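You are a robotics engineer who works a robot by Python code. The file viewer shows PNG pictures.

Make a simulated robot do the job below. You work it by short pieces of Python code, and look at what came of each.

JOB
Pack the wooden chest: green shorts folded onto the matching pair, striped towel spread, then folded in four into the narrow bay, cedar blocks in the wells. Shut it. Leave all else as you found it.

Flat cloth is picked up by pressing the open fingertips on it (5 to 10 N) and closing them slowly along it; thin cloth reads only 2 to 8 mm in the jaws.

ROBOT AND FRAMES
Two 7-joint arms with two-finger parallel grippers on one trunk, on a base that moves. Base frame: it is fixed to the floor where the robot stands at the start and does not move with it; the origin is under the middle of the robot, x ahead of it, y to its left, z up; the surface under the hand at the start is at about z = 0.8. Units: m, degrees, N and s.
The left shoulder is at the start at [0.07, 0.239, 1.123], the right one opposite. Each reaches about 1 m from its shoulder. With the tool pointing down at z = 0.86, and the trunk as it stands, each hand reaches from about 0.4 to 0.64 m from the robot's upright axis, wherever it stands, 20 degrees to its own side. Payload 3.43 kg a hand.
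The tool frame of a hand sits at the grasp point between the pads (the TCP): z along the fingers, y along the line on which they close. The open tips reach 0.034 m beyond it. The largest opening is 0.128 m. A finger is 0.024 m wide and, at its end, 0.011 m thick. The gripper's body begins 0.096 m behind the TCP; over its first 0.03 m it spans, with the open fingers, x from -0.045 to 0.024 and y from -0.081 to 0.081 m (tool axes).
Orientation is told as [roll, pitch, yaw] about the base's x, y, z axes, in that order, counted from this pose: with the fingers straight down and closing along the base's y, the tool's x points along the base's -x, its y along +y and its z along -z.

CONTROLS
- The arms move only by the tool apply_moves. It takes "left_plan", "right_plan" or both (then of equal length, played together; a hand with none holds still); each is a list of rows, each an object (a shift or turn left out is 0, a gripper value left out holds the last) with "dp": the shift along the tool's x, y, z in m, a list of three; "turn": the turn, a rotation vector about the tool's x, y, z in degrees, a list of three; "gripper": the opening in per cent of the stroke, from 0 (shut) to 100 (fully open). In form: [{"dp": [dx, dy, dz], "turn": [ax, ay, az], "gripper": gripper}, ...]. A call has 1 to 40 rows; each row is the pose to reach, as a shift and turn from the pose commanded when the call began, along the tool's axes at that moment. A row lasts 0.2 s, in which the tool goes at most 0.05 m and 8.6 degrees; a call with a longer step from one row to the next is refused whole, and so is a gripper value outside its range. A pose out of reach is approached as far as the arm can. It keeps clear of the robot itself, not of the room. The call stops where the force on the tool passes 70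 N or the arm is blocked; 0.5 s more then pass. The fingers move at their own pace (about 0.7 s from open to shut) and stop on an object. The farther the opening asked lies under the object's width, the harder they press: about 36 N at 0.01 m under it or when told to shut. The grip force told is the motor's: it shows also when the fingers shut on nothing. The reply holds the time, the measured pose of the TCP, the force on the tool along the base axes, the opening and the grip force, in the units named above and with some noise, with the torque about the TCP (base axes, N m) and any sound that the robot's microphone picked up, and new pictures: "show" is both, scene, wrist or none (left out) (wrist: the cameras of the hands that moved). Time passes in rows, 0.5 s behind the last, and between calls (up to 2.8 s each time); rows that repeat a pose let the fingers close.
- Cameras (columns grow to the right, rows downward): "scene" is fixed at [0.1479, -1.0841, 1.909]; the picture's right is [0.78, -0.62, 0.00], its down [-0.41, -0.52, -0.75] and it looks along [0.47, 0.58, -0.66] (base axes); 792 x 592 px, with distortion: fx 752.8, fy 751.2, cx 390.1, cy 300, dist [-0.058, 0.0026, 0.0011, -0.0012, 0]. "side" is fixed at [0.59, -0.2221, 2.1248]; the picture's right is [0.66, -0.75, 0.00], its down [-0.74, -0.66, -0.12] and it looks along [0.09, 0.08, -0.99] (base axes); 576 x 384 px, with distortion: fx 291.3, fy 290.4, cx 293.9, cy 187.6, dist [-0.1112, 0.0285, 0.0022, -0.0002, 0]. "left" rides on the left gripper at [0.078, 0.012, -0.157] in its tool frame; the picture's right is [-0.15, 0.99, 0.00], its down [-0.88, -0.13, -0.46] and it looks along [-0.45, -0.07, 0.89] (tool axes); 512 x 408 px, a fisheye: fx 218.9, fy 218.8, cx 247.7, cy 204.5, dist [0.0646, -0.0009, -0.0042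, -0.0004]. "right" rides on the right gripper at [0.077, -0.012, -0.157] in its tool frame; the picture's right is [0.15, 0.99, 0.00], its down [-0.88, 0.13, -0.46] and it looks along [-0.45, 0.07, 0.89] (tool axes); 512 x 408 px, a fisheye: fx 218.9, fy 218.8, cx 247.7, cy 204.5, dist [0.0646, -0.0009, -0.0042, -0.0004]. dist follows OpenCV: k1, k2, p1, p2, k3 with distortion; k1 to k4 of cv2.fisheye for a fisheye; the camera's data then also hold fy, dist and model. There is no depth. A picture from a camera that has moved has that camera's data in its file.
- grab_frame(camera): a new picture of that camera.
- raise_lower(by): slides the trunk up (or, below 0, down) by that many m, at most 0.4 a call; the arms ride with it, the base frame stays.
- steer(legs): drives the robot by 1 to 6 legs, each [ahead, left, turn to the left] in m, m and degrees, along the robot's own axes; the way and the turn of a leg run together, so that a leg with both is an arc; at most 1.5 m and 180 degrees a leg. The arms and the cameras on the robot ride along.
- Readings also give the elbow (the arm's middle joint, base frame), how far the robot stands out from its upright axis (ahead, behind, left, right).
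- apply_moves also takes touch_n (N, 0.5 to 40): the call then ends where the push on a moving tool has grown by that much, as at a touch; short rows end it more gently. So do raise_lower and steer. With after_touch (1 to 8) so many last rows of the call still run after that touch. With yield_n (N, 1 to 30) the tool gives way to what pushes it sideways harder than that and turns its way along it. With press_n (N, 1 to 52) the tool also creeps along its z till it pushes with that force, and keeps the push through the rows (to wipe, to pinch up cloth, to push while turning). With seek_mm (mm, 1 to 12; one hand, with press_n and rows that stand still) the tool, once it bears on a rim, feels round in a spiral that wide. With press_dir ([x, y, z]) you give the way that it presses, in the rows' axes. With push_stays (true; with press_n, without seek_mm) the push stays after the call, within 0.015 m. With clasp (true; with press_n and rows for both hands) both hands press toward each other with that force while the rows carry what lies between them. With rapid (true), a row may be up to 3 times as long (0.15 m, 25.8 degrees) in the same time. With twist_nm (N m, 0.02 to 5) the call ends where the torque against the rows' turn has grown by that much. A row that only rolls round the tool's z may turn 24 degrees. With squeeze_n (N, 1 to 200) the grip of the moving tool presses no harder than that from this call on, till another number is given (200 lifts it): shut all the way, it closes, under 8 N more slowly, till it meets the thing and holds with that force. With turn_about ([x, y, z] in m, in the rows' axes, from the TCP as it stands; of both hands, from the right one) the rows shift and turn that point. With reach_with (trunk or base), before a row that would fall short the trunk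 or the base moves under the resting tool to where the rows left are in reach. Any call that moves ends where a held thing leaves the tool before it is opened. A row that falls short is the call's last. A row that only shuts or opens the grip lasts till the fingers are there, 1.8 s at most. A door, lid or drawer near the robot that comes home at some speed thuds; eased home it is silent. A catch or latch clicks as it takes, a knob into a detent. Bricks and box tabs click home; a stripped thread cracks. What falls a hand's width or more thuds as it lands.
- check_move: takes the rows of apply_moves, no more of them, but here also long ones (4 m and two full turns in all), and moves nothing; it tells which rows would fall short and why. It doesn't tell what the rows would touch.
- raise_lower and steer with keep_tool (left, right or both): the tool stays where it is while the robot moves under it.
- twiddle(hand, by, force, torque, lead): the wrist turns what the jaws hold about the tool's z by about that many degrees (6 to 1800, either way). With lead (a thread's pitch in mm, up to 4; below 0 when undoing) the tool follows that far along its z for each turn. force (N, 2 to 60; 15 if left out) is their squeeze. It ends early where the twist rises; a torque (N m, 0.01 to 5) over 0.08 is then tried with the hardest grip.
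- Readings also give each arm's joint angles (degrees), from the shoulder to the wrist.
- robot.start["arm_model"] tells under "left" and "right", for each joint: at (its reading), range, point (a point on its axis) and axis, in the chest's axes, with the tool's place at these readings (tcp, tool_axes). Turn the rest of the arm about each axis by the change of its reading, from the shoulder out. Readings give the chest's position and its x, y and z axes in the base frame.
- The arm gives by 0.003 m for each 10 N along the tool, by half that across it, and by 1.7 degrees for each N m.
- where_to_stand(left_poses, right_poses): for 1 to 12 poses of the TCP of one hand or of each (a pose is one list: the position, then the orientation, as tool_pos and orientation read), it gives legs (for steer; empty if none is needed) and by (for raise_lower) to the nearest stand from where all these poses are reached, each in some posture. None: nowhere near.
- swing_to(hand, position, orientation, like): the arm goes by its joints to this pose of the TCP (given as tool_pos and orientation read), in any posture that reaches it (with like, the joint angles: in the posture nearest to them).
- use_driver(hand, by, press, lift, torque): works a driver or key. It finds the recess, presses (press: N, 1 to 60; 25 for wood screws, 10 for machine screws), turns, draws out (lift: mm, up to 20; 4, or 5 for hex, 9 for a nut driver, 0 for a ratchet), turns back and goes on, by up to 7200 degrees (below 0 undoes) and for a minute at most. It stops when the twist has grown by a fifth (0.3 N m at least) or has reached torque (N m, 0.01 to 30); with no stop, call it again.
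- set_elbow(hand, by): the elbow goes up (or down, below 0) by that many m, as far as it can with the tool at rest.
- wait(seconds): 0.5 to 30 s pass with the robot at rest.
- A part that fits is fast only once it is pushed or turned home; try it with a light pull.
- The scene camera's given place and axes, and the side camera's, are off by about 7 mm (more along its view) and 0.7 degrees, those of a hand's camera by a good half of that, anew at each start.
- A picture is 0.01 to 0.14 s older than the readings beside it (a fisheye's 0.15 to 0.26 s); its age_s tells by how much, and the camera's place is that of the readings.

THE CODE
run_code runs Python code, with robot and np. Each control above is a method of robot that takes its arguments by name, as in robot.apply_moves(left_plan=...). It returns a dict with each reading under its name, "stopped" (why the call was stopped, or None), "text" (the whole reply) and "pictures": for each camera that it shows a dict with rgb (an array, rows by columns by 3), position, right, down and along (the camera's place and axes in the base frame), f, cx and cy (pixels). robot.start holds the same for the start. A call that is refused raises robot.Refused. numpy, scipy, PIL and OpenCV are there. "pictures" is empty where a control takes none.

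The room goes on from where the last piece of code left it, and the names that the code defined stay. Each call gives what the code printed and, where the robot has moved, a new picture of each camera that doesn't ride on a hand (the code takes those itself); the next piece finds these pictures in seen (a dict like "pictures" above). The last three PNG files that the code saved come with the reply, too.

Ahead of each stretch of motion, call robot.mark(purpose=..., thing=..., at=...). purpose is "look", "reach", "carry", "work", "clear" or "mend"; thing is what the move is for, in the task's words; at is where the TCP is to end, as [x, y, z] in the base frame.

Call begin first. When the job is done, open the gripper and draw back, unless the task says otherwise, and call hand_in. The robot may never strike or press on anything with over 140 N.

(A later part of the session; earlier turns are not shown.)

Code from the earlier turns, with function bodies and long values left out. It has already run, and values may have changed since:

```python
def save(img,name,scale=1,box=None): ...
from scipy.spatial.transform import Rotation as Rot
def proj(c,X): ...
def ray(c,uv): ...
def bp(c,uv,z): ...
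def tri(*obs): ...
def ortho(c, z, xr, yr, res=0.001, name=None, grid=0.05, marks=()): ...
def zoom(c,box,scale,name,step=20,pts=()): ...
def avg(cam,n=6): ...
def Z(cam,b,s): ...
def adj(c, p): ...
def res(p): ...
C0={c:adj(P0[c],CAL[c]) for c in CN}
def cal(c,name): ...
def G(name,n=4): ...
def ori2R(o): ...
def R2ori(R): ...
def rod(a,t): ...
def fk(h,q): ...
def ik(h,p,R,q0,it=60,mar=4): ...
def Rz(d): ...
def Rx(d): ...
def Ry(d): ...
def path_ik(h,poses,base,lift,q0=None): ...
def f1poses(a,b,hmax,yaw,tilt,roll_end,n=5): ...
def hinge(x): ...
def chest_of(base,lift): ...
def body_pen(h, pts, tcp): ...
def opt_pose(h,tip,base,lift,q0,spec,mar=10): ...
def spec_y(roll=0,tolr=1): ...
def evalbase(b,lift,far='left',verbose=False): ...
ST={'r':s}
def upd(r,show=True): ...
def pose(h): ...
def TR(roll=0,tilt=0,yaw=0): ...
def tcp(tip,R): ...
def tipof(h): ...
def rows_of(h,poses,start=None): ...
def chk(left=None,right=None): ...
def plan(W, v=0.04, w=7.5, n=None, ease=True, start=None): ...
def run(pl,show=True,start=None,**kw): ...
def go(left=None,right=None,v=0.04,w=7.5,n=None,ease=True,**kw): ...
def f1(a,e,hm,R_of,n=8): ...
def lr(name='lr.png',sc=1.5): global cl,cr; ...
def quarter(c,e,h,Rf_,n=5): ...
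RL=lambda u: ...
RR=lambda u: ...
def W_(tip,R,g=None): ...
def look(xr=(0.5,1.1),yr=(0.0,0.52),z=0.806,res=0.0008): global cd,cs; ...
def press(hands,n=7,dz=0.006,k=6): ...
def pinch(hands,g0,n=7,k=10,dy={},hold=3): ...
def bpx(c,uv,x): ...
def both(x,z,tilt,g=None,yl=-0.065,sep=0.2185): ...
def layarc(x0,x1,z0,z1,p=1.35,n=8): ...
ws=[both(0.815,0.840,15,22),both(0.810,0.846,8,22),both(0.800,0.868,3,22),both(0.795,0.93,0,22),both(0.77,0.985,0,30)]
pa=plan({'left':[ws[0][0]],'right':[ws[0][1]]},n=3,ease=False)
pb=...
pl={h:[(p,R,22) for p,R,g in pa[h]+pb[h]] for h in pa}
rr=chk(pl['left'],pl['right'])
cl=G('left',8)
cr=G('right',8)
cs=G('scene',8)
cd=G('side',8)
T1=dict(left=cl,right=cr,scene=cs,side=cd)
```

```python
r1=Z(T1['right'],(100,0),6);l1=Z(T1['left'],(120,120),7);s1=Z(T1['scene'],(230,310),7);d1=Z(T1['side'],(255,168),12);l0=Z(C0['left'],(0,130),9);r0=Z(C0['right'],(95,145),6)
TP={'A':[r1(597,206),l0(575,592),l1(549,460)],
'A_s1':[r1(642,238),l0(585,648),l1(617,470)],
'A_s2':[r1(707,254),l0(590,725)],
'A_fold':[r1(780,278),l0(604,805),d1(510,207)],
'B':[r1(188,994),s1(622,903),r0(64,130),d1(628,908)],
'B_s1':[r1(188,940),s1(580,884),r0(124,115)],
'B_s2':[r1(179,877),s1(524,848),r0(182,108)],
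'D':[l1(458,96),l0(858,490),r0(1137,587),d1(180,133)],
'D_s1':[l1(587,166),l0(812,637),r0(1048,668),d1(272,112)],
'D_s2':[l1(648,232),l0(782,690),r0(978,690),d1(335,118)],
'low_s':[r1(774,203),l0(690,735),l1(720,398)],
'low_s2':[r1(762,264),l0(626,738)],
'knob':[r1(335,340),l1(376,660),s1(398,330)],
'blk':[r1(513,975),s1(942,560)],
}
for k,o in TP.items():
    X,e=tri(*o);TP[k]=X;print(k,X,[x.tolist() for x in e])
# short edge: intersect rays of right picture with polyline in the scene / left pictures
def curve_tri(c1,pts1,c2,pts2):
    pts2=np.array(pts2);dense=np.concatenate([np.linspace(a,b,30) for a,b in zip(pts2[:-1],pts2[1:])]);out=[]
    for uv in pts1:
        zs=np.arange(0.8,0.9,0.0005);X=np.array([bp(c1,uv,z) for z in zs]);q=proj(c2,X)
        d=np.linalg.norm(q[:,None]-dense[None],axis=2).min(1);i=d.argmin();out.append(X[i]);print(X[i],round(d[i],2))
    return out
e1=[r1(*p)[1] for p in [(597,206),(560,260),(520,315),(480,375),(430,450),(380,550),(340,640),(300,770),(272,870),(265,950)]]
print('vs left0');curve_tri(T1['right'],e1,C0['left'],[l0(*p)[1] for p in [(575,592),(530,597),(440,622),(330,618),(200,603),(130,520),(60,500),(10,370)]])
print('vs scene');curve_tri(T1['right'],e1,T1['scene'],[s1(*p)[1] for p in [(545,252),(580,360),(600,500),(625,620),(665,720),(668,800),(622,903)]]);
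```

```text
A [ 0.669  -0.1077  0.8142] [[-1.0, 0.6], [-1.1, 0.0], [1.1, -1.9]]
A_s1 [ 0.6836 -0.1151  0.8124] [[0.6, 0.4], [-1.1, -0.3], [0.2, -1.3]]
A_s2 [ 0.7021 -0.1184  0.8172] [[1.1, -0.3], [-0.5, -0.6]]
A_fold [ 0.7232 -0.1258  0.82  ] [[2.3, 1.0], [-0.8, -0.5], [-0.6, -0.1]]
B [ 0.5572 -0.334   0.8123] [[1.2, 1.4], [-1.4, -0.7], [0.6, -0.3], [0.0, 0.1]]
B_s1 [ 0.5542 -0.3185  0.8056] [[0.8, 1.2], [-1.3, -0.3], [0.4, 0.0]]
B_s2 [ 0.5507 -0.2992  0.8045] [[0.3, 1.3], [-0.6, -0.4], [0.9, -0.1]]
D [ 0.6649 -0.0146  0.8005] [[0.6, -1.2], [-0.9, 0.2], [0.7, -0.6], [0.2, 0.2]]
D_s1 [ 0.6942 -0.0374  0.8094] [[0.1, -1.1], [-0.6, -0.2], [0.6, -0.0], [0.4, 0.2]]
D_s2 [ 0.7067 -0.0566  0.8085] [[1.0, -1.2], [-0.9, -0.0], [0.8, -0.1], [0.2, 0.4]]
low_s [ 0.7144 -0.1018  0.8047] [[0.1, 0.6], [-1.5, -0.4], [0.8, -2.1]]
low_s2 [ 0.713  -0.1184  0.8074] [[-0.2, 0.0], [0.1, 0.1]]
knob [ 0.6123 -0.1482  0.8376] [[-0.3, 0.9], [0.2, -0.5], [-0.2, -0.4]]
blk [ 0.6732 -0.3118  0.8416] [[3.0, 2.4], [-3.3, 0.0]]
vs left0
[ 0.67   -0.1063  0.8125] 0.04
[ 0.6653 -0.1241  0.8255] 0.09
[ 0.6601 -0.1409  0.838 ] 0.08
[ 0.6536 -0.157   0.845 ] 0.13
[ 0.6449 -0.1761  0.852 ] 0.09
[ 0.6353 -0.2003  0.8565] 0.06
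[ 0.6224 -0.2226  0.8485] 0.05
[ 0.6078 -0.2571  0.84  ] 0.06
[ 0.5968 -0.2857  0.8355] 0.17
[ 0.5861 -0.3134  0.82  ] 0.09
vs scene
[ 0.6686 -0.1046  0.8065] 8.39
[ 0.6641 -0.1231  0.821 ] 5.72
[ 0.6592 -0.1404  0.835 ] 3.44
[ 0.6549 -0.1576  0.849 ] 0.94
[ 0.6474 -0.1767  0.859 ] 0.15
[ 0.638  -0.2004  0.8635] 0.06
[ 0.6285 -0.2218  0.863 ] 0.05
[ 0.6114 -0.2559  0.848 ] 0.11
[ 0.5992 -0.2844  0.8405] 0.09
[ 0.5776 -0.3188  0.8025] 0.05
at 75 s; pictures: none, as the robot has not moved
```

```python
def specR(Rt,tol=2):
    return lambda R: list(np.degrees(Rot.from_matrix(R@Rt.T).as_rotvec())/tol)
def evalseq(h,seq,b,lift,verbose=True,q0=None):
    q=np.array(ST['r'][h+'_joint angles'],float) if q0 is None else q0;tot=0
    for tip,Rt in seq:
        c,q,R,el=opt_pose(h,np.array(tip),b,lift,q,specR(Rt),mar=7);tot+=c
        if verbose: print(h,np.round(tip,2),round(c,1),q.round(),el.round(2))
    return tot
RA=Rz(-18)@TR(0,45,-90);RB=TR(0,0,-144)
seqL=[([0.672,-0.137,0.824],RA),([0.68,-0.08,1.05],TR(0,45,-90)),([0.8,0.15,1.3],TR(0,55,-90)),([1.08,0.37,1.29],TR(0,60,-90)),([0.85,0.37,1.13],TR(0,50,-90)),([0.61,0.37,0.815],TR(0,35,-90))]
seqR=[([0.568,-0.318,0.802],RB),([0.66,-0.31,1.05],TR(0,30,-100)),([0.8,-0.08,1.3],TR(0,55,-90)),([1.08,0.14,1.29],TR(0,60,-90)),([0.85,0.14,1.13],TR(0,50,-90)),([0.61,0.14,0.815],TR(0,35,-90))]
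for b in [(0.14,0.0,0),(0.14,0.08,0),(0.18,0.05,0)]:
    print(b,evalseq('left',seqL,b,0.15),evalseq('right',seqR,b,0.15))
```

```text
left [ 0.67 -0.14  0.82] 0.1 [  73.   -0. -118.  111.   19.  -84.   21.] [0.62 0.21 1.14]
left [ 0.68 -0.08  1.05] 0.1 [  90.    2.  -96.  124.   48. -108.   28.] [0.64 0.22 1.27]
left [0.8  0.15 1.3 ] 0.1 [108.  39. -80. 125.  59. -94.  -7.] [0.55 0.48 1.39]
left [1.08 0.37 1.29] 0.2 [ 99.  42. -82.  70.  60. -54. -54.] [0.55 0.5  1.33]
left [0.85 0.37 1.13] 0.1 [ 90.  66. -85. 119.  50. -66. -29.] [0.41 0.62 1.28]
left [0.61 0.37 0.82] 0.1 [  55.   75. -101.  135.   11.  -60.   -3.] [0.33 0.64 1.19]
right [ 0.57 -0.32  0.8 ] 0.1 [  54.   62.  -82.  125. -117.   80.   29.] [ 0.4  -0.6   1.14]
right [ 0.66 -0.31  1.05] 2.2 [  78.   67.  -72.  140. -114.   89.   -9.] [ 0.41 -0.62  1.24]
right [ 0.8  -0.08  1.3 ] 0.1 [ 103.   27.  -74.  121. -125.  103.   -5.] [ 0.59 -0.41  1.37]
right [1.08 0.14 1.29] 0.4 [ 101.  -16.  -83.   33. -135.   62.  -33.] [ 0.61 -0.09  1.36]
right [0.85 0.14 1.13] 0.1 [  92.   -1.  -88.   93. -137.   95.    2.] [ 0.64 -0.2   1.29]
right [0.61 0.14 0.82] 0.0 [  63.   -5. -107.  108. -150.  102.   26.] [ 0.59 -0.17  1.08]
(0.14, 0.0, 0) 0.5987269347603387 2.940146873548915
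left [ 0.67 -0.14  0.82] 0.1 [  74.  -11. -118.   99.   25.  -82.   22.] [0.61 0.21 1.15]
left [ 0.68 -0.08  1.05] 0.0 [  91.   -8.  -96.  112.   49. -106.   27.] [0.63 0.22 1.28]
left [0.8  0.15 1.3 ] 0.1 [109.  27. -81. 121.  58. -98.  -1.] [0.58 0.48 1.41]
left [1.08 0.37 1.29] 0.1 [100.  36. -84.  73.  55. -57. -44.] [0.57 0.55 1.34]
left [0.85 0.37 1.13] 0.1 [ 92.  57. -88. 122.  47. -73. -19.] [0.47 0.66 1.28]
left [0.61 0.37 0.82] 0.3 [  57.   63. -103.  138.   11.  -74.    3.] [0.39 0.69 1.14]
right [ 0.57 -0.32  0.8 ] 0.1 [  56.   71.  -85.  121. -114.   73.   17.] [ 0.35 -0.56  1.18]
right [ 0.66 -0.31  1.05] 0.1 [  76.   80.  -72.  137. -114.   79.  -21.] [ 0.32 -0.58  1.26]
right [ 0.8  -0.08  1.3 ] 0.1 [ 102.   39.  -72.  125. -123.   99.  -12.] [ 0.56 -0.4   1.36]
right [1.08 0.14 1.29] 0.2 [ 100.   -2.  -82.   51. -137.   67.  -30.] [ 0.63 -0.11  1.35]
right [0.85 0.14 1.13] 0.1 [  91.    9.  -86.  104. -138.   96.    0.] [ 0.64 -0.2   1.28]
right [0.61 0.14 0.82] 0.1 [  61.    6. -105.  119. -155.  104.   23.] [ 0.58 -0.17  1.06]
(0.14, 0.08, 0) 0.7330996205454889 0.5723306094759543
left [ 0.67 -0.14  0.82] 0.1 [  73.   -9. -120.  108.   23.  -88.   26.] [0.65 0.19 1.14]
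left [ 0.68 -0.08  1.05] 0.1 [  94.   -8.  -99.  121.   53. -108.   36.] [0.67 0.2  1.3 ]
left [0.8  0.15 1.3 ] 0.1 [113.  32. -83. 129.  62. -98.   3.] [0.6  0.49 1.43]
left [1.08 0.37 1.29] 0.1 [103.  43. -88.  83.  56. -57. -41.] [0.58 0.56 1.35]
left [0.85 0.37 1.13] 0.1 [ 95.  64. -92. 128.  47. -71. -18.] [0.47 0.66 1.29]
left [0.61 0.37 0.82] 2.9 [  57.   70. -109.  142.    5.  -69.    5.] [0.39 0.68 1.17]
right [ 0.57 -0.32  0.8 ] 0.1 [  54.   71.  -86.  129. -118.   75.   25.] [ 0.39 -0.59  1.18]
right [ 0.66 -0.31  1.05] 6.5 [  76.   79.  -71.  143. -109.   82.  -17.] [ 0.36 -0.6   1.26]
right [ 0.8  -0.08  1.3 ] 0.1 [ 104.   35.  -72.  130. -120.  105.   -4.] [ 0.61 -0.41  1.37]
right [1.08 0.14 1.29] 0.2 [ 101.   -2.  -84.   60. -137.   73.  -23.] [ 0.67 -0.14  1.36]
right [0.85 0.14 1.13] 0.1 [  92.    5.  -88.  107. -136.  100.    7.] [ 0.68 -0.2   1.29]
right [0.61 0.14 0.82] 0.1 [  62.   -1. -109.  118. -153.  108.   30.] [ 0.62 -0.15  1.06]
(0.18, 0.05, 0) 3.3421865482975104 6.9634131436553215
at 75 s; pictures: none, as the robot has not moved
```

```python
gA=np.array([0.672,-0.137,0.823]);gB=np.array([0.570,-0.320,0.802])
robot.mark(purpose='reach',thing='striped towel',at=tcp(gA,RA).tolist())
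upd(robot.steer(legs=[[-0.152,0.075,0]]))
preA=gA-0.055*RA[:,2]+[0,0,0.008];preB=gB+[0,0,0.05]
pl=plan({'left':[W_(gA-0.10*RA[:,2]+[0.01,0.03,0.03],Rz(-14)@TR(0,35,-90),24),W_(preA,RA,24)],'right':[W_(preB+[0.005,0.02,0.05],TR(0,0,-130),32),W_(preB,RB,32)]})
rr=chk(pl['left'],pl['right'])
if 'every row' in rr['text']:
    run(pl);lr(sc=1.0)
    cl=G('left',6);cr=G('right',6);cs=G('scene',4)
    zoom(cl,(140,60,360,260),5,'z1.png',20,pts=[TP['A'],gA]);zoom(cr,(140,60,360,260),5,'z2.png',20,pts=[TP['B'],gB])
```

```text
t 77.1 stopped None base [0.1364, 0.0833, -0.3]
  left [0.6184, 0.0185, 1.0145] [-0.5, 0.2, -91.4] F [0.4, -0.3, -0.1] w 0.0285 g 0.1 q [89.3, 9.8, -91.5, 108.2, 89.1, -88.7, 7.5]
  right [0.6124, -0.2013, 1.0164] [0.0, 0.1, -91.5] F [-0.3, -1.0, -0.7] w 0.0285 g 0.0 q [78.5, 56.7, -77.7, 127.4, -93.6, 95.8, -19.1]
every row is in reach
t 79.4 stopped None base [0.1365, 0.0833, -0.3]
  left [0.6121, -0.1174, 0.8944] [45.1, 0.2, -108.1] F [-0.1, -2.3, -0.7] w 0.0316 g 0.0 q [82.3, -11.9, -118.2, 110.1, 30.7, -87.7, 28.8]
  right [0.5692, -0.3202, 0.8864] [-0.1, 0.1, -144.0] F [0.4, -0.7, 0.2] w 0.0409 g 0.0 q [61.0, 72.8, -81.0, 124.8, -108.0, 79.4, 16.5]
  >> ["left joints allow a turn about the tool's z of: [220.0, -190.0]", "right joints allow a turn about the tool's z of: [150.0, -190.0]"]
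at 79 s; pictures: scene, side, lr.png, z1.png, z2.png
```

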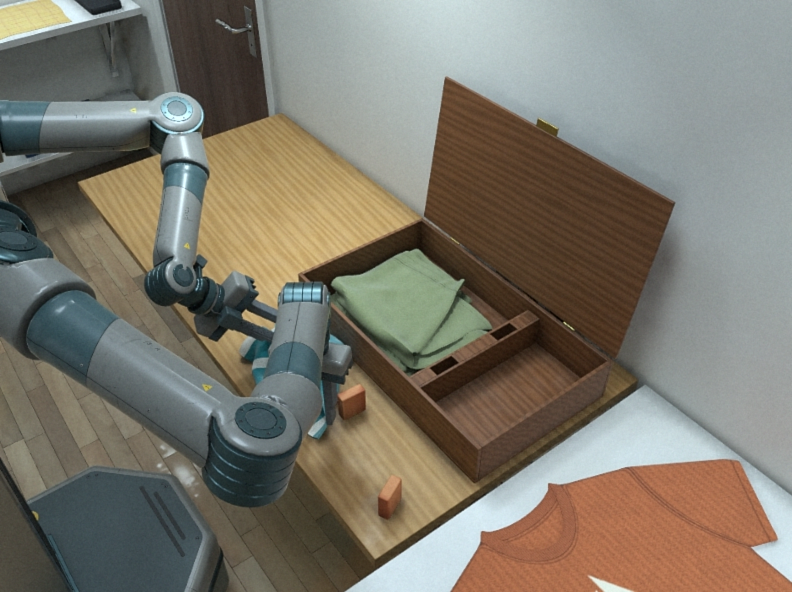

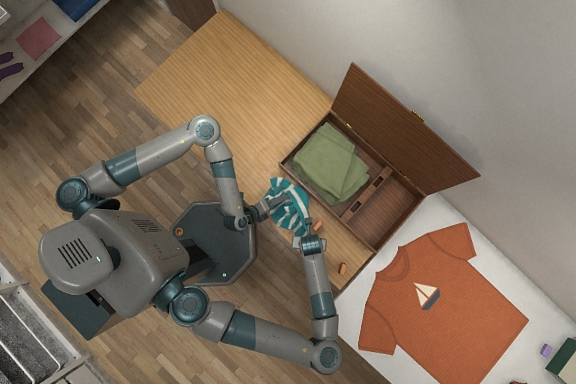

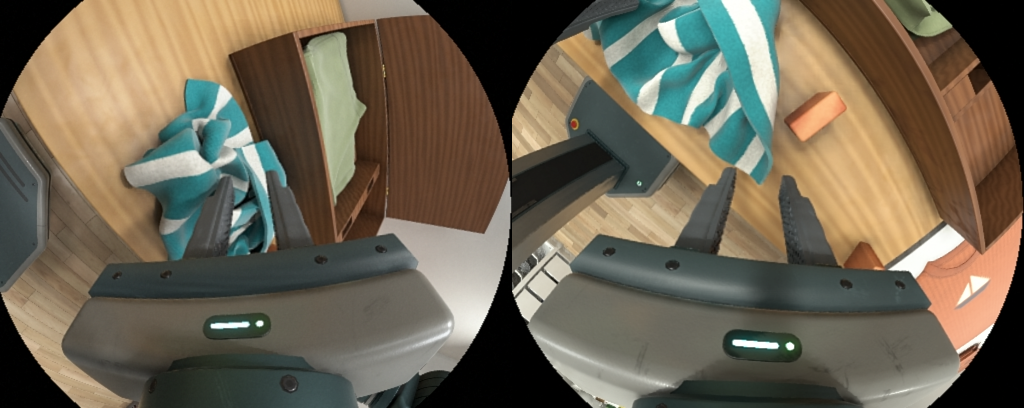

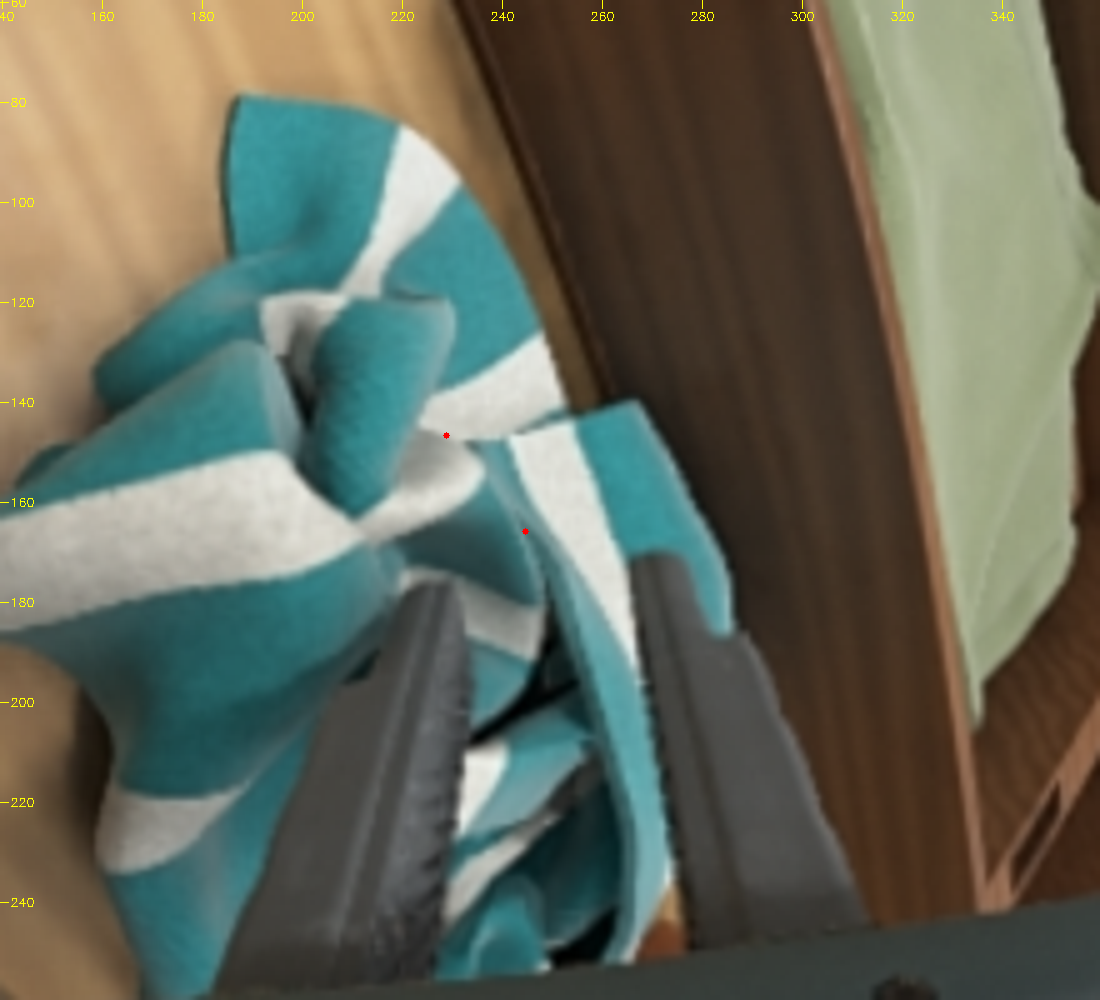

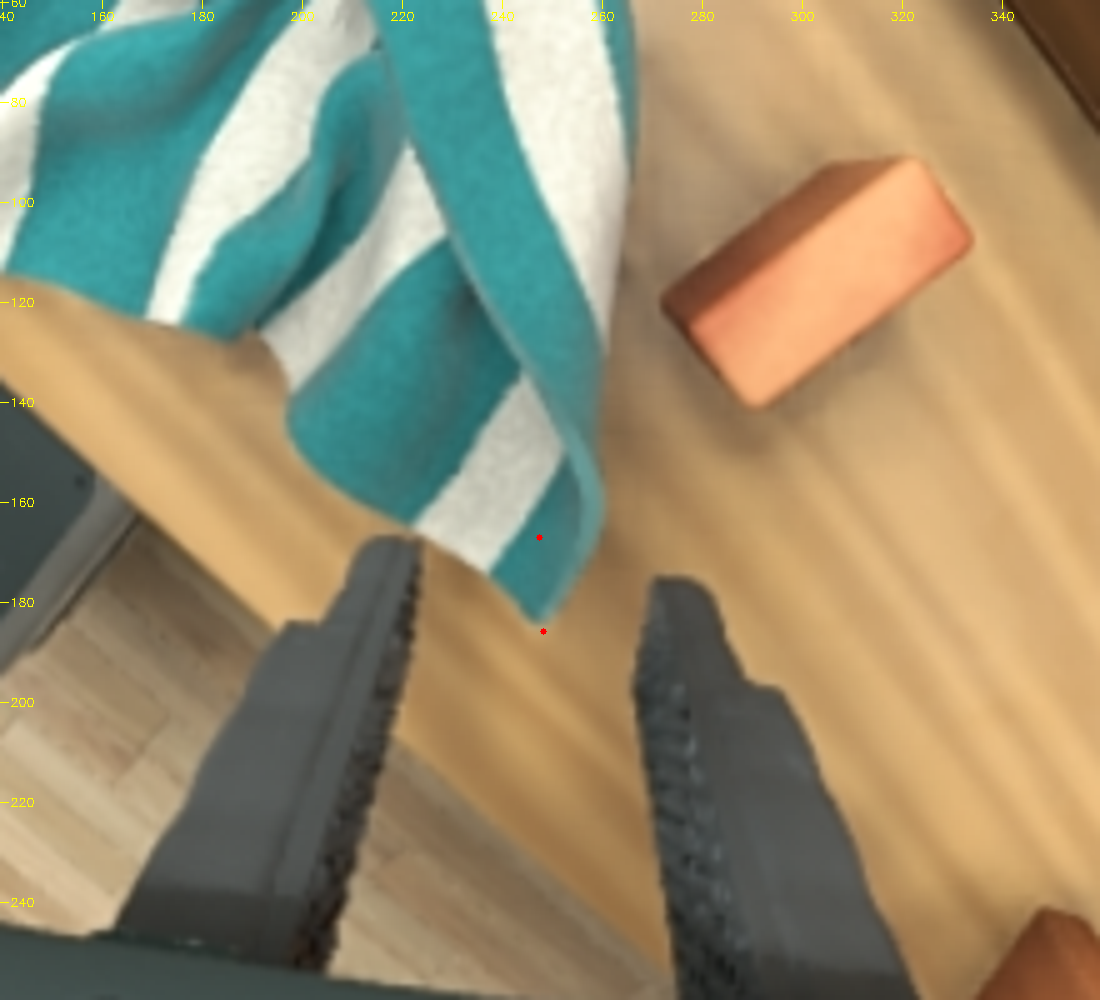

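```python
T2=dict(left=cl,right=cr)
l2=Z(cl,(140,60),5);r2=Z(cr,(140,60),5)
for k,o in {'ridge1':[r1(487,283),l2(543,607)],'ridge2':[r1(500,335),l2(537,657)],'As1':[r1(642,238),l2(510,435),l0(585,648)],'As2':[r1(707,254),l2(573,420),l0(590,725)],'B':[r2(541,625),s1(622,903),r0(64,130)],'stripe':[r1(430,150),l2(486,468)]}.items():
    X,e=tri(*o);print(k,X,[x.tolist() for x in e])
print('edge vs left now');E=curve_tri(T1['right'],e1[:7],cl,[l2(*p)[1] for p in [(470,440),(490,470),(520,515),(548,560),(575,630),(600,720),(620,820),(622,900),(612,960)]])
p,R=pose('left')
for x in E: print('tool',R.T@(x-gA))
print('B edge');curve_tri(cr,[r2(*p)[1] for p in [(541,625),(570,570),(590,510),(575,450),(530,370),(480,290)]],T1['scene'],[s1(*p)[1] for p in [(600,500),(625,620),(665,720),(675,760),(668,820),(622,903)]]);
```

```text
ridge1 [ 0.6522 -0.1368  0.8472] [[-1.4, 1.2], [0.3, -2.4]]
ridge2 [ 0.6519 -0.1498  0.8392] [[-2.9, 2.4], [0.6, -4.6]]
As1 [ 0.6844 -0.1154  0.8136] [[1.0, 0.4], [-2.2, -1.5], [-1.4, 0.3]]
As2 [ 0.7021 -0.1206  0.8187] [[0.9, 0.8], [-1.6, -2.4], [-1.4, -0.1]]
B [ 0.5581 -0.3349  0.811 ] [[1.6, 0.8], [-0.6, -0.3], [0.7, -0.1]]
stripe [ 0.6428 -0.1014  0.8568] [[2.1, -2.3], [-0.5, 4.5]]
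edge vs left now
[ 0.6718 -0.1083  0.82  ] 1.63
[ 0.6666 -0.1253  0.8305] 0.09
[ 0.661  -0.1415  0.841 ] 0.17
[ 0.6544 -0.1574  0.8475] 0.14
[ 0.6454 -0.1762  0.8535] 0.08
[ 0.6351 -0.2003  0.856 ] 0.21
[ 0.6247 -0.2223  0.854 ] 0.23
tool [ 0.0272 -0.0086 -0.0042]
tool [ 0.0095 -0.0009 -0.0115]
tool [-0.0076  0.0064 -0.0192]
tool [-0.0248  0.0101 -0.0247]
tool [-0.0454  0.0125 -0.0309]
tool [-0.0715  0.0127 -0.0344]
tool [-0.0956  0.0092 -0.0352]
B edge
[ 0.583  -0.3087  0.899 ] 0.07
[ 0.5846 -0.3136  0.8685] 0.04
[ 0.5892 -0.3151  0.8395] 0.03
[ 0.594  -0.3067  0.829 ] 0.02
[ 0.5993 -0.2891  0.831 ] 0.09
[ 0.6045 -0.2717  0.839 ] 0.07
at 79 s; pictures: none, as the robot has not moved
```

```python
RA2=RA@Rz(-20)
gA2=gA+RA@np.array([0.003,0.008,0.002])
gB2=gB+RB@np.array([0.0,0.003,0]);gB2[2]=0.8035
pl=plan({'left':[W_(gA2-0.028*RA[:,2],RA2,19),W_(gA2,RA2,19)],'right':[W_(gB2+[0,0,0.025],RB,23),W_(gB2,RB,23)]},v=0.012,w=5)
rr=chk(pl['left'],pl['right'])
if 'every row' in rr['text']:
    run(pl);lr(sc=1.0)
    cl=G('left',6);cr=G('right',6)
    zoom(cl,(170,100,330,260),6,'z1.png',20);zoom(cr,(170,100,330,260),6,'z2.png',20)
```

```text
every row is in reach
t 82.2 stopped None base [0.1365, 0.0833, -0.3]
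  left [0.6571, -0.1289, 0.8512] [43.2, -14.1, -93.5] F [-1.6, -2.7, 1.2] w 0.0254 g 0.1 q [74.3, -8.9, -115.6, 99.7, 24.5, -82.0, 39.3]
  right [0.5721, -0.3221, 0.8376] [0.0, 0.2, -144.0] F [-0.6, -0.3, 2.3] w 0.0291 g 0.5 q [58.2, 70.8, -84.8, 120.7, -112.5, 74.0, 16.2]
  >> ["left joints allow a turn about the tool's z of: [230.0, -170.0]", "right joints allow a turn about the tool's z of: [160.0, -190.0]"]
at 82 s; pictures: scene, side, lr.png, z1.png, z2.png
```

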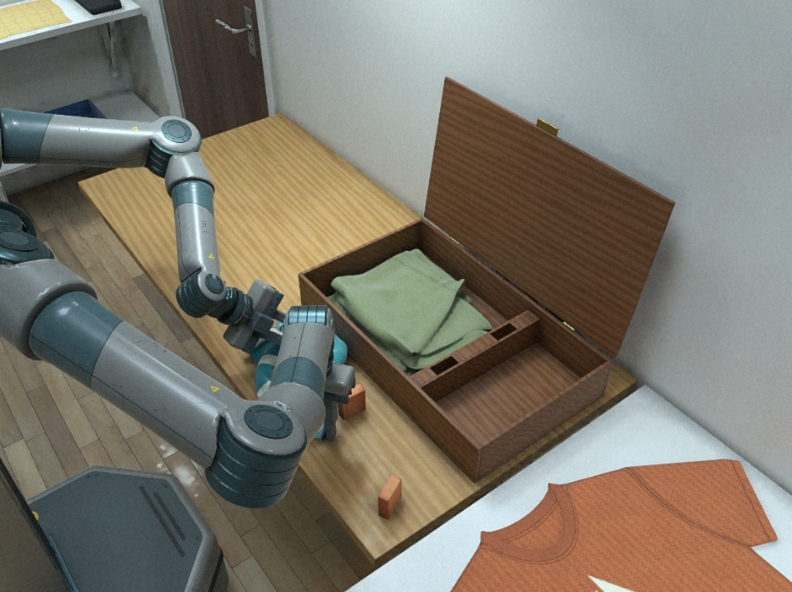

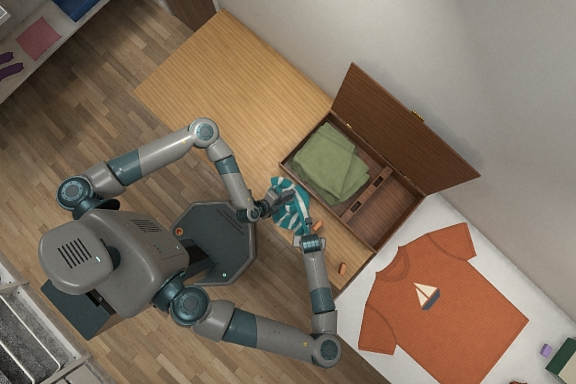

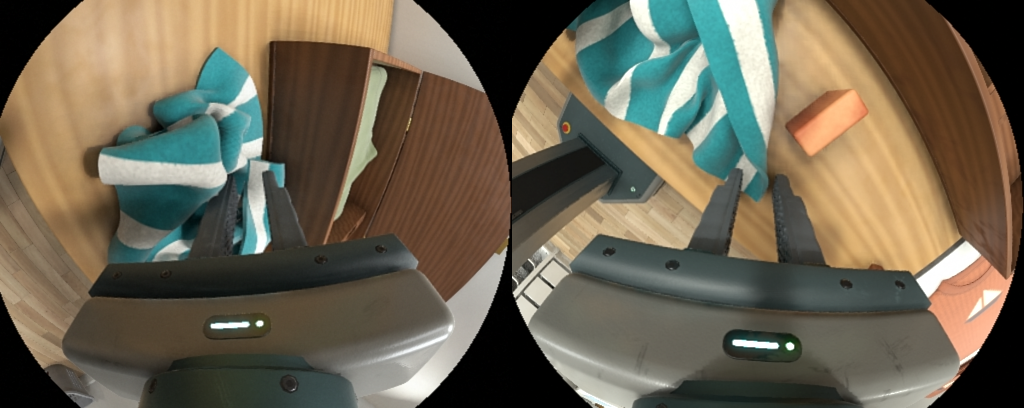

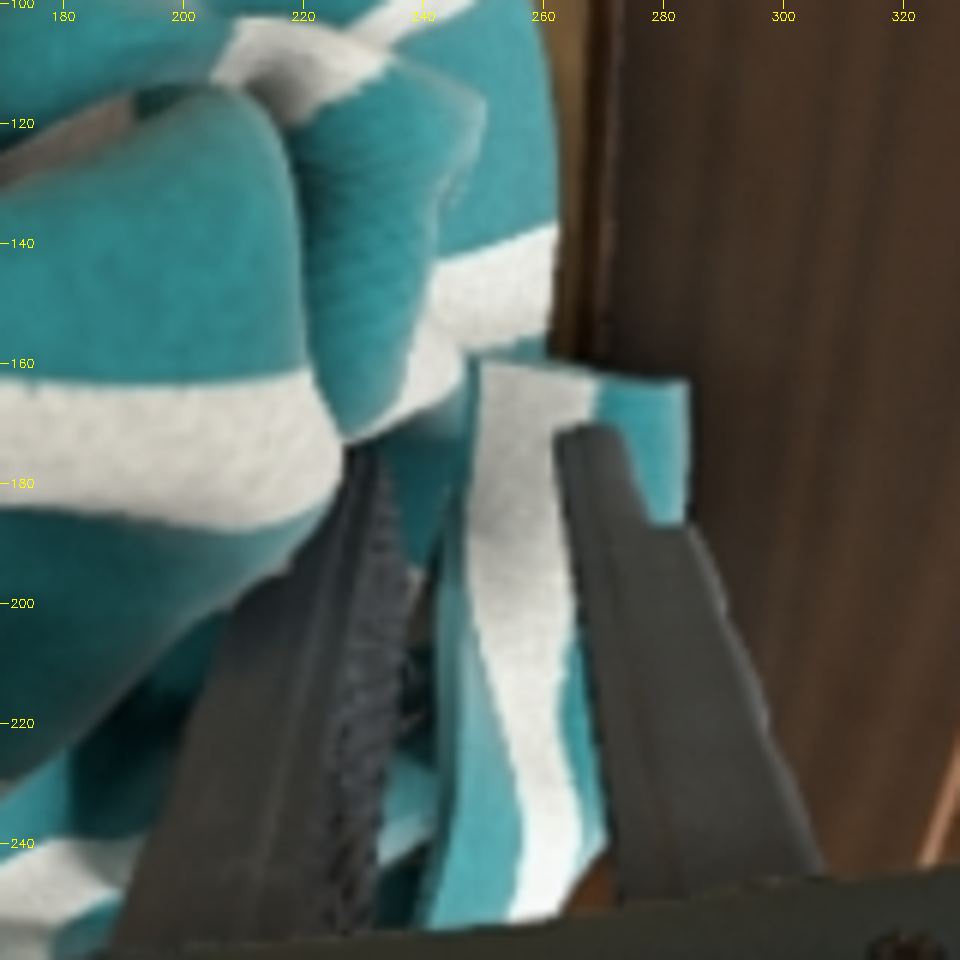

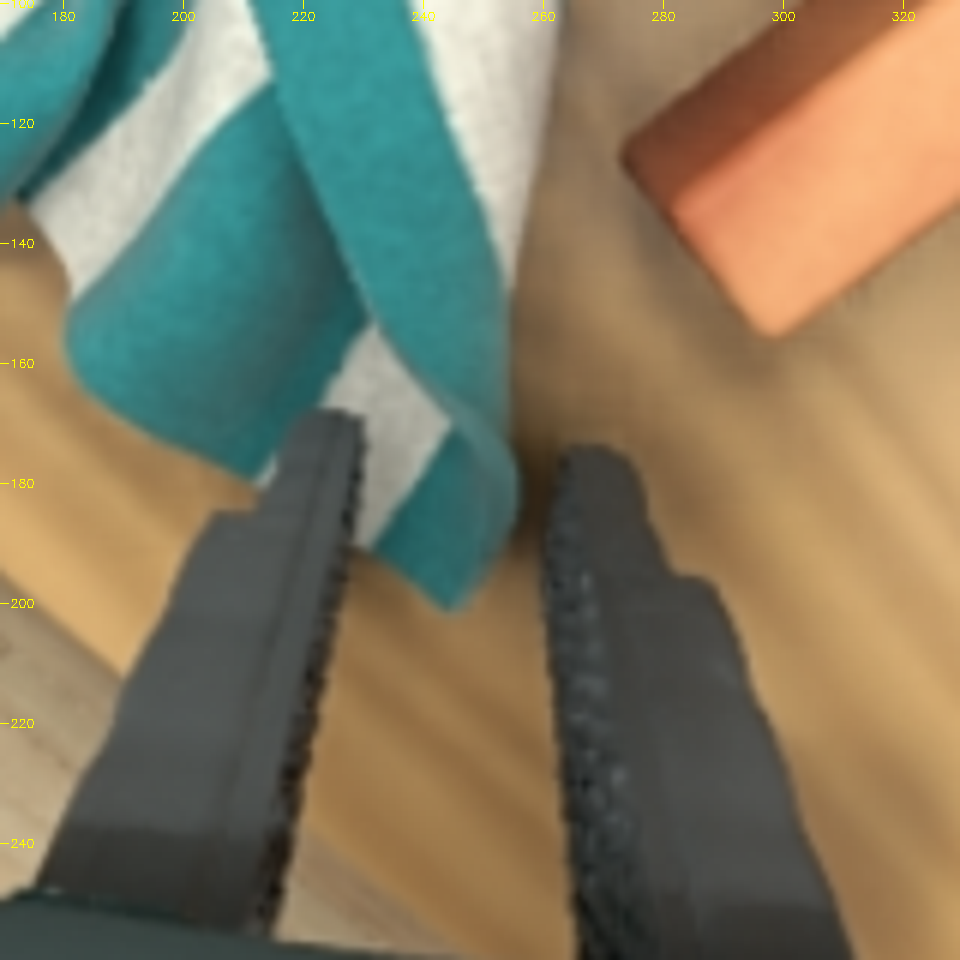

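```python
robot.mark(purpose='work',thing='striped towel',at=list(pose('left')[0]))
Lr=[{'dp':[0,-0.001,-0.002],'gripper':g} for g in (12,6,0,0,0)]
Rr=[{'dp':[0,0,0],'gripper':g} for g in (15,8,0,0,0)]
upd(robot.apply_moves(left_plan=Lr,right_plan=Rr));lr(sc=1.0)
zoom(cl,(170,100,330,260),6,'z1.png',20);zoom(cr,(170,100,330,260),6,'z2.png',20)
```

```text
t 88.3 stopped None base [0.1365, 0.0833, -0.3]
  left [0.655, -0.1286, 0.8508] [43.1, -14.0, -93.6] F [-0.5, -2.8, -0.8] w 0.0028 g 32.8 q [74.2, -8.9, -115.6, 99.9, 24.6, -82.2, 39.3]
  right [0.5722, -0.3224, 0.8374] [-0.1, -0.2, -144.0] F [-0.5, 0.0, 3.7] w 0.0037 g 9.6 q [58.3, 70.6, -84.8, 120.4, -112.1, 74.4, 16.0]
  >> ["left joints allow a turn about the tool's z of: [230.0, -170.0]", "right joints allow a turn about the tool's z of: [160.0, -190.0]"]
at 88 s; pictures: scene, side, lr.png, z1.png, z2.png
```

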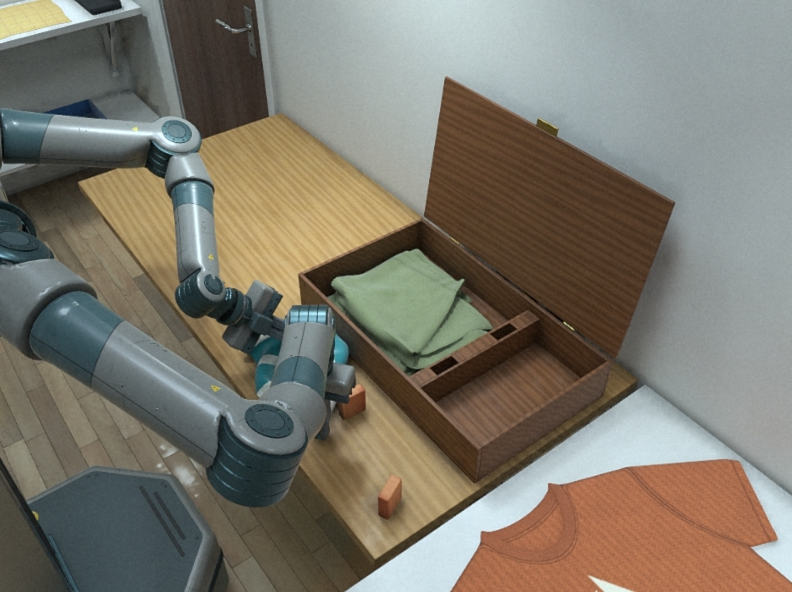

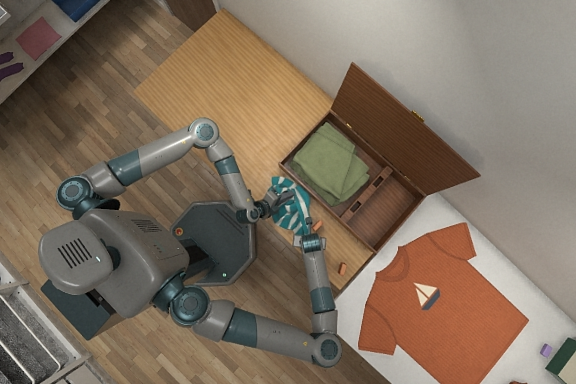

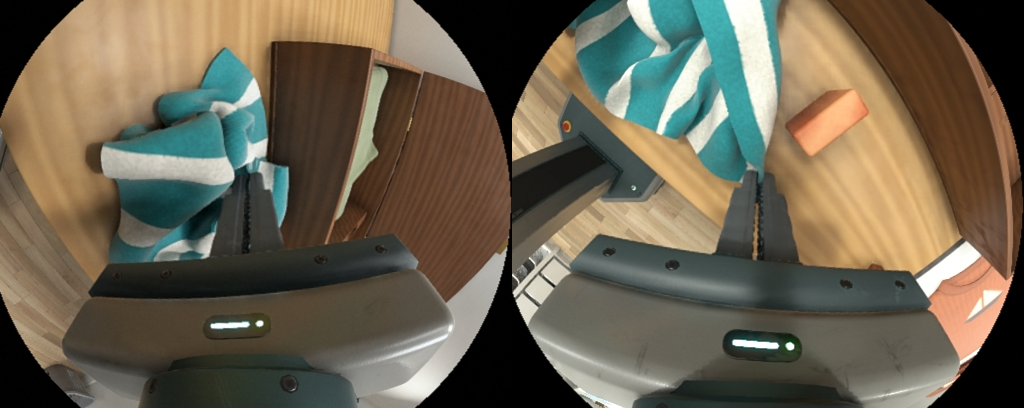

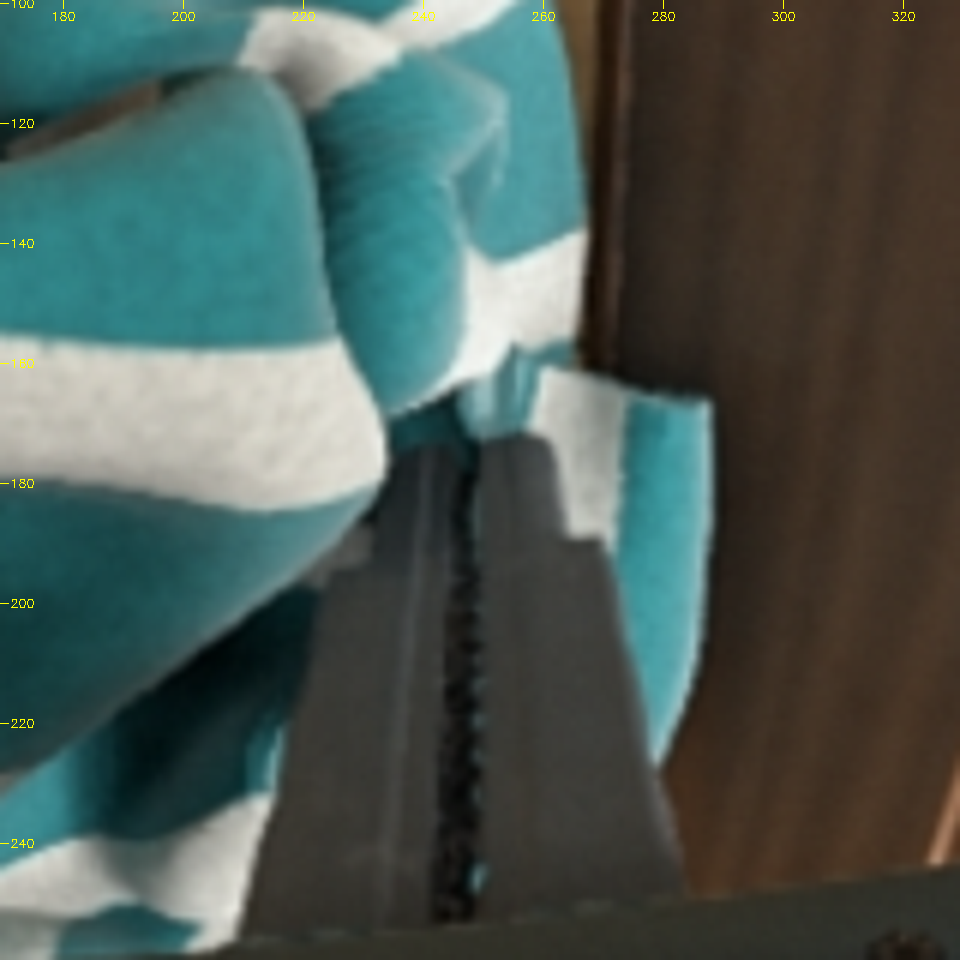

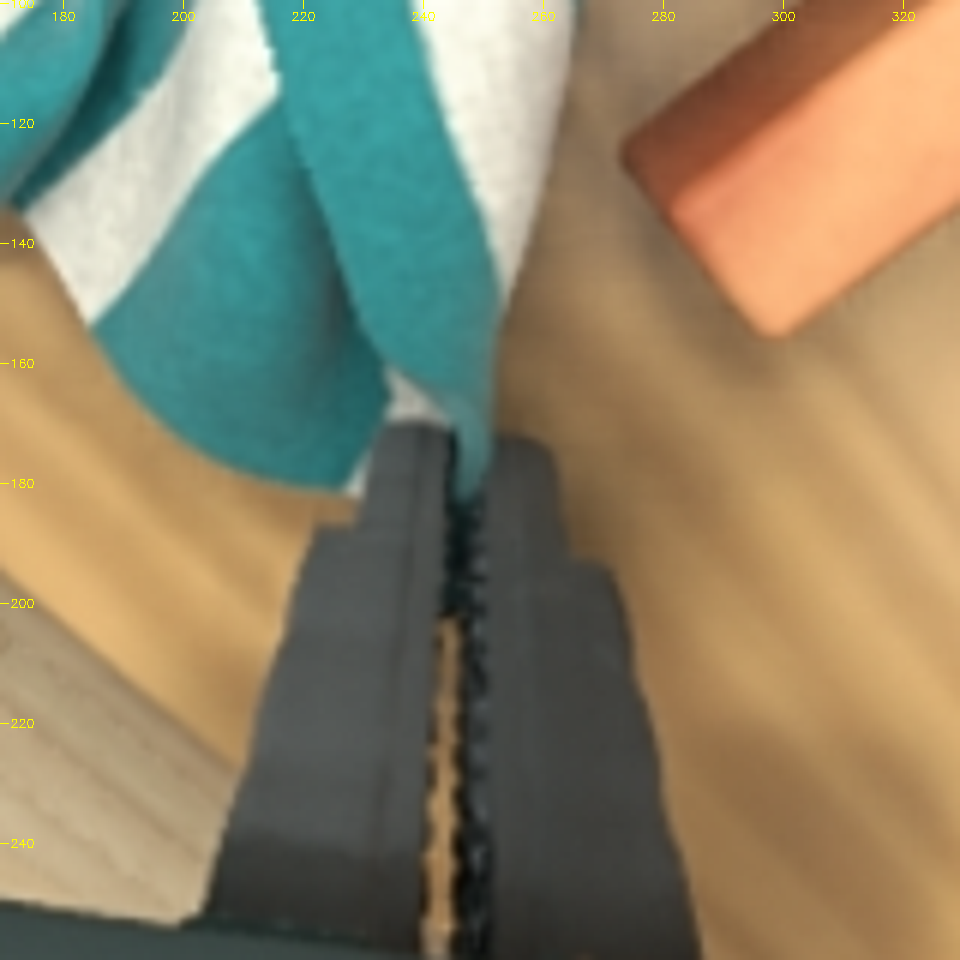

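```python
def pair(mid,sep,tl,tr,ang=0,yl=None,yr=None,g=None):
    d=Rz(ang)@np.array([0,sep/2,0]);mid=np.array(mid)
    return (W_(mid+d,Rz(ang)@TR(0,tl,-90 if yl is None else yl),g),W_(mid-d,Rz(ang)@TR(0,tr,-90 if yr is None else yr),g))
ws=[pair([0.62,-0.212,0.875],0.215,42,4,-26,yr=-110),pair([0.64,-0.17,0.99],0.215,36,14,-16,yr=-98),pair([0.68,-0.06,1.14],0.217,36,28,-8),pair([0.77,0.12,1.28],0.218,46,44,-2),pair([0.93,0.255,1.33],0.219,55,55,-1.5)]
pl=plan({'left':[w[0] for w in ws],'right':[w[1] for w in ws]},v=0.032,w=6)
print(len(pl['left']));rr=chk(pl['left'],pl['right'])
print([round(np.linalg.norm(a[0]+.034*a[1][:,2]-b[0]-.034*b[1][:,2]),3) for a,b in zip(pl['left'],pl['right'])])
if 'every row' in rr['text']:
    robot.mark(purpose='carry',thing='striped towel',at=ws[-1][1][0].tolist())
    run(pl);lr();cs=G('scene');zoom(cs,(180,0,460,280),3.5,'z1.png')
```

```text
30
every row is in reach
[np.float64(0.215), np.float64(0.214), np.float64(0.213), np.float64(0.214), np.float64(0.215), np.float64(0.216), np.float64(0.216), np.float64(0.215), np.float64(0.215), np.float64(0.215), np.float64(0.216), np.float64(0.216), np.float64(0.217), np.float64(0.217), np.float64(0.217), np.float64(0.217), np.float64(0.217), np.float64(0.218), np.float64(0.218), np.float64(0.218), np.float64(0.218), np.float64(0.218), np.float64(0.218), np.float64(0.218), np.float64(0.218), np.float64(0.218), np.float64(0.219), np.float64(0.219), np.float64(0.219), np.float64(0.219)]
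t 93.7 stopped stopped in row 23 (left hand): the held thing left the tool; the commanded pose is now the measured one base [0.1365, 0.0833, -0.3]
  left [0.7391, 0.2185, 1.2955] [44.8, -0.1, -92.1] F [-0.2, -3.3, -0.6] w 0.0 g 15.3 q [121.6, 38.4, -93.6, 124.5, 74.6, -85.0, -4.3]
  right [0.7307, -0.0004, 1.2968] [42.8, -0.2, -92.3] F [2.9, -2.3, -0.9] w 0.0034 g 7.9 q [112.1, 27.1, -80.9, 119.8, -106.5, 99.9, 1.3]
  >> ["left joints allow a turn about the tool's z of: [170.0, -190.0]", "right joints allow a turn about the tool's z of: [170.0, -170.0]", 'stopped in row 23 (left hand): the held thing left the tool; the commanded pose is now the measured one']
at 94 s; pictures: scene, side, lr.png, z1.png
```

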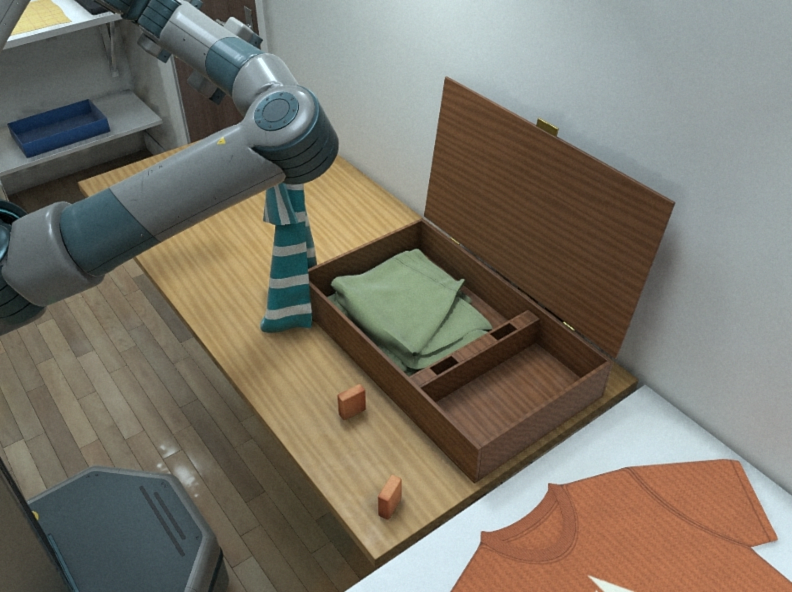

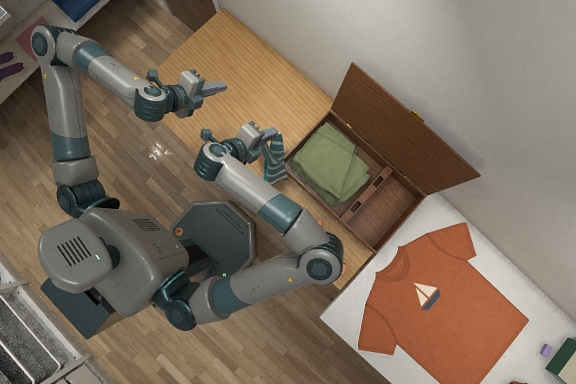

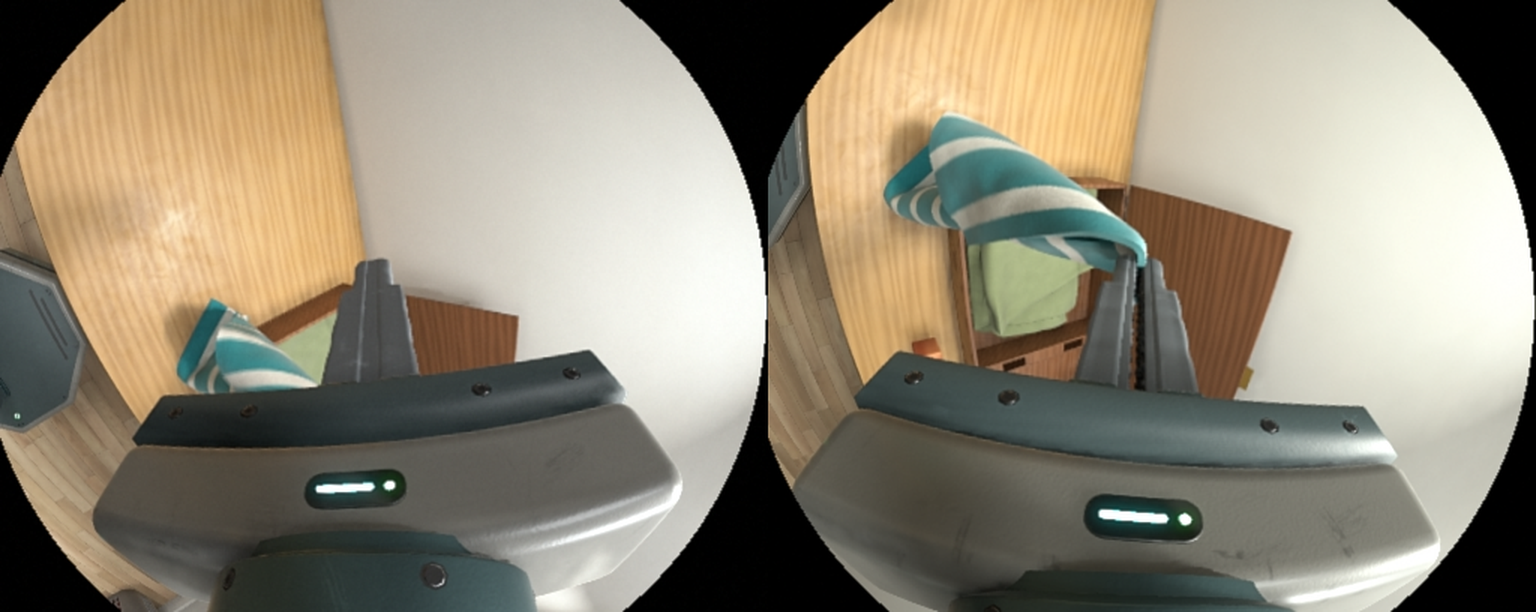

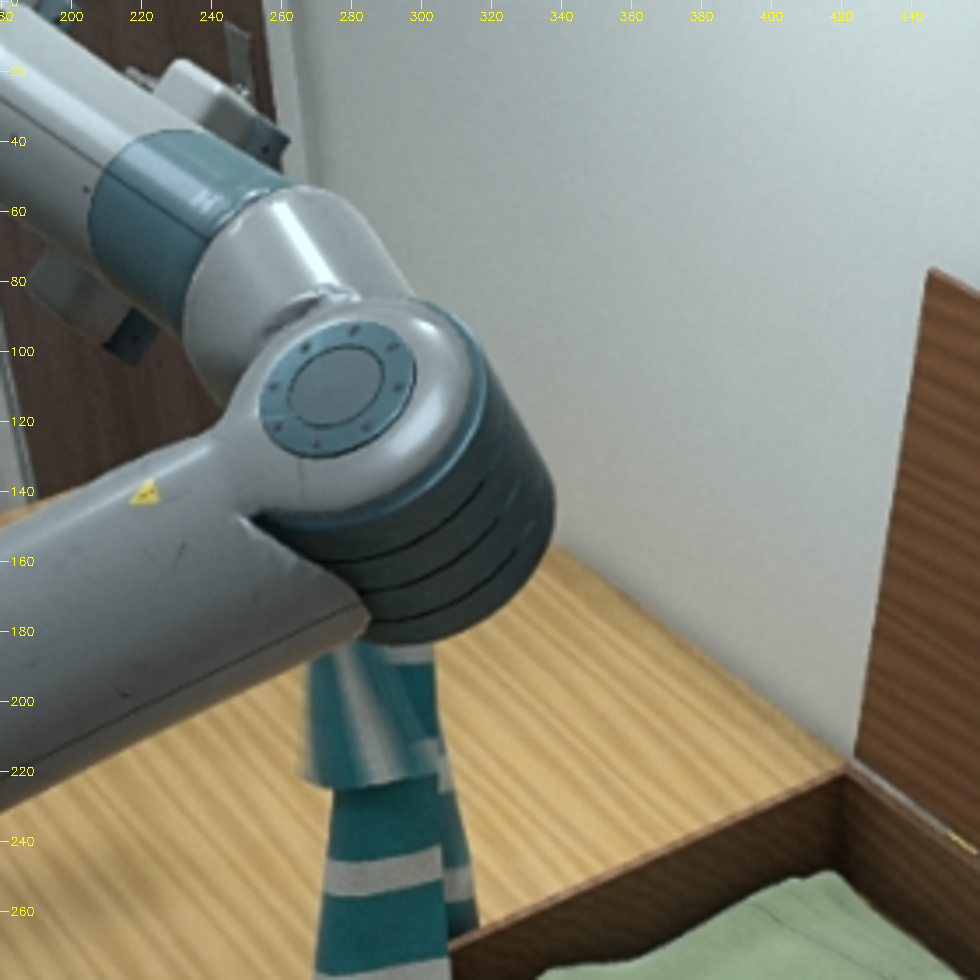

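```python
cl=G('left',6);cr=G('right',6);cs=G('scene',6);cd=G('side',6)
T3=dict(left=cl,right=cr,scene=cs,side=cd)
zoom(cs,(230,160,350,345),6,'z1.png',10);zoom(cr,(60,60,270,200),5.5,'z2.png',10);zoom(cd,(235,110,315,200),11,'z3.png',5)
print(tipof('right'))
```

```text
[ 0.7538 -0.0014  1.2719]
at 97 s; pictures: z1.png, z2.png, z3.png
```

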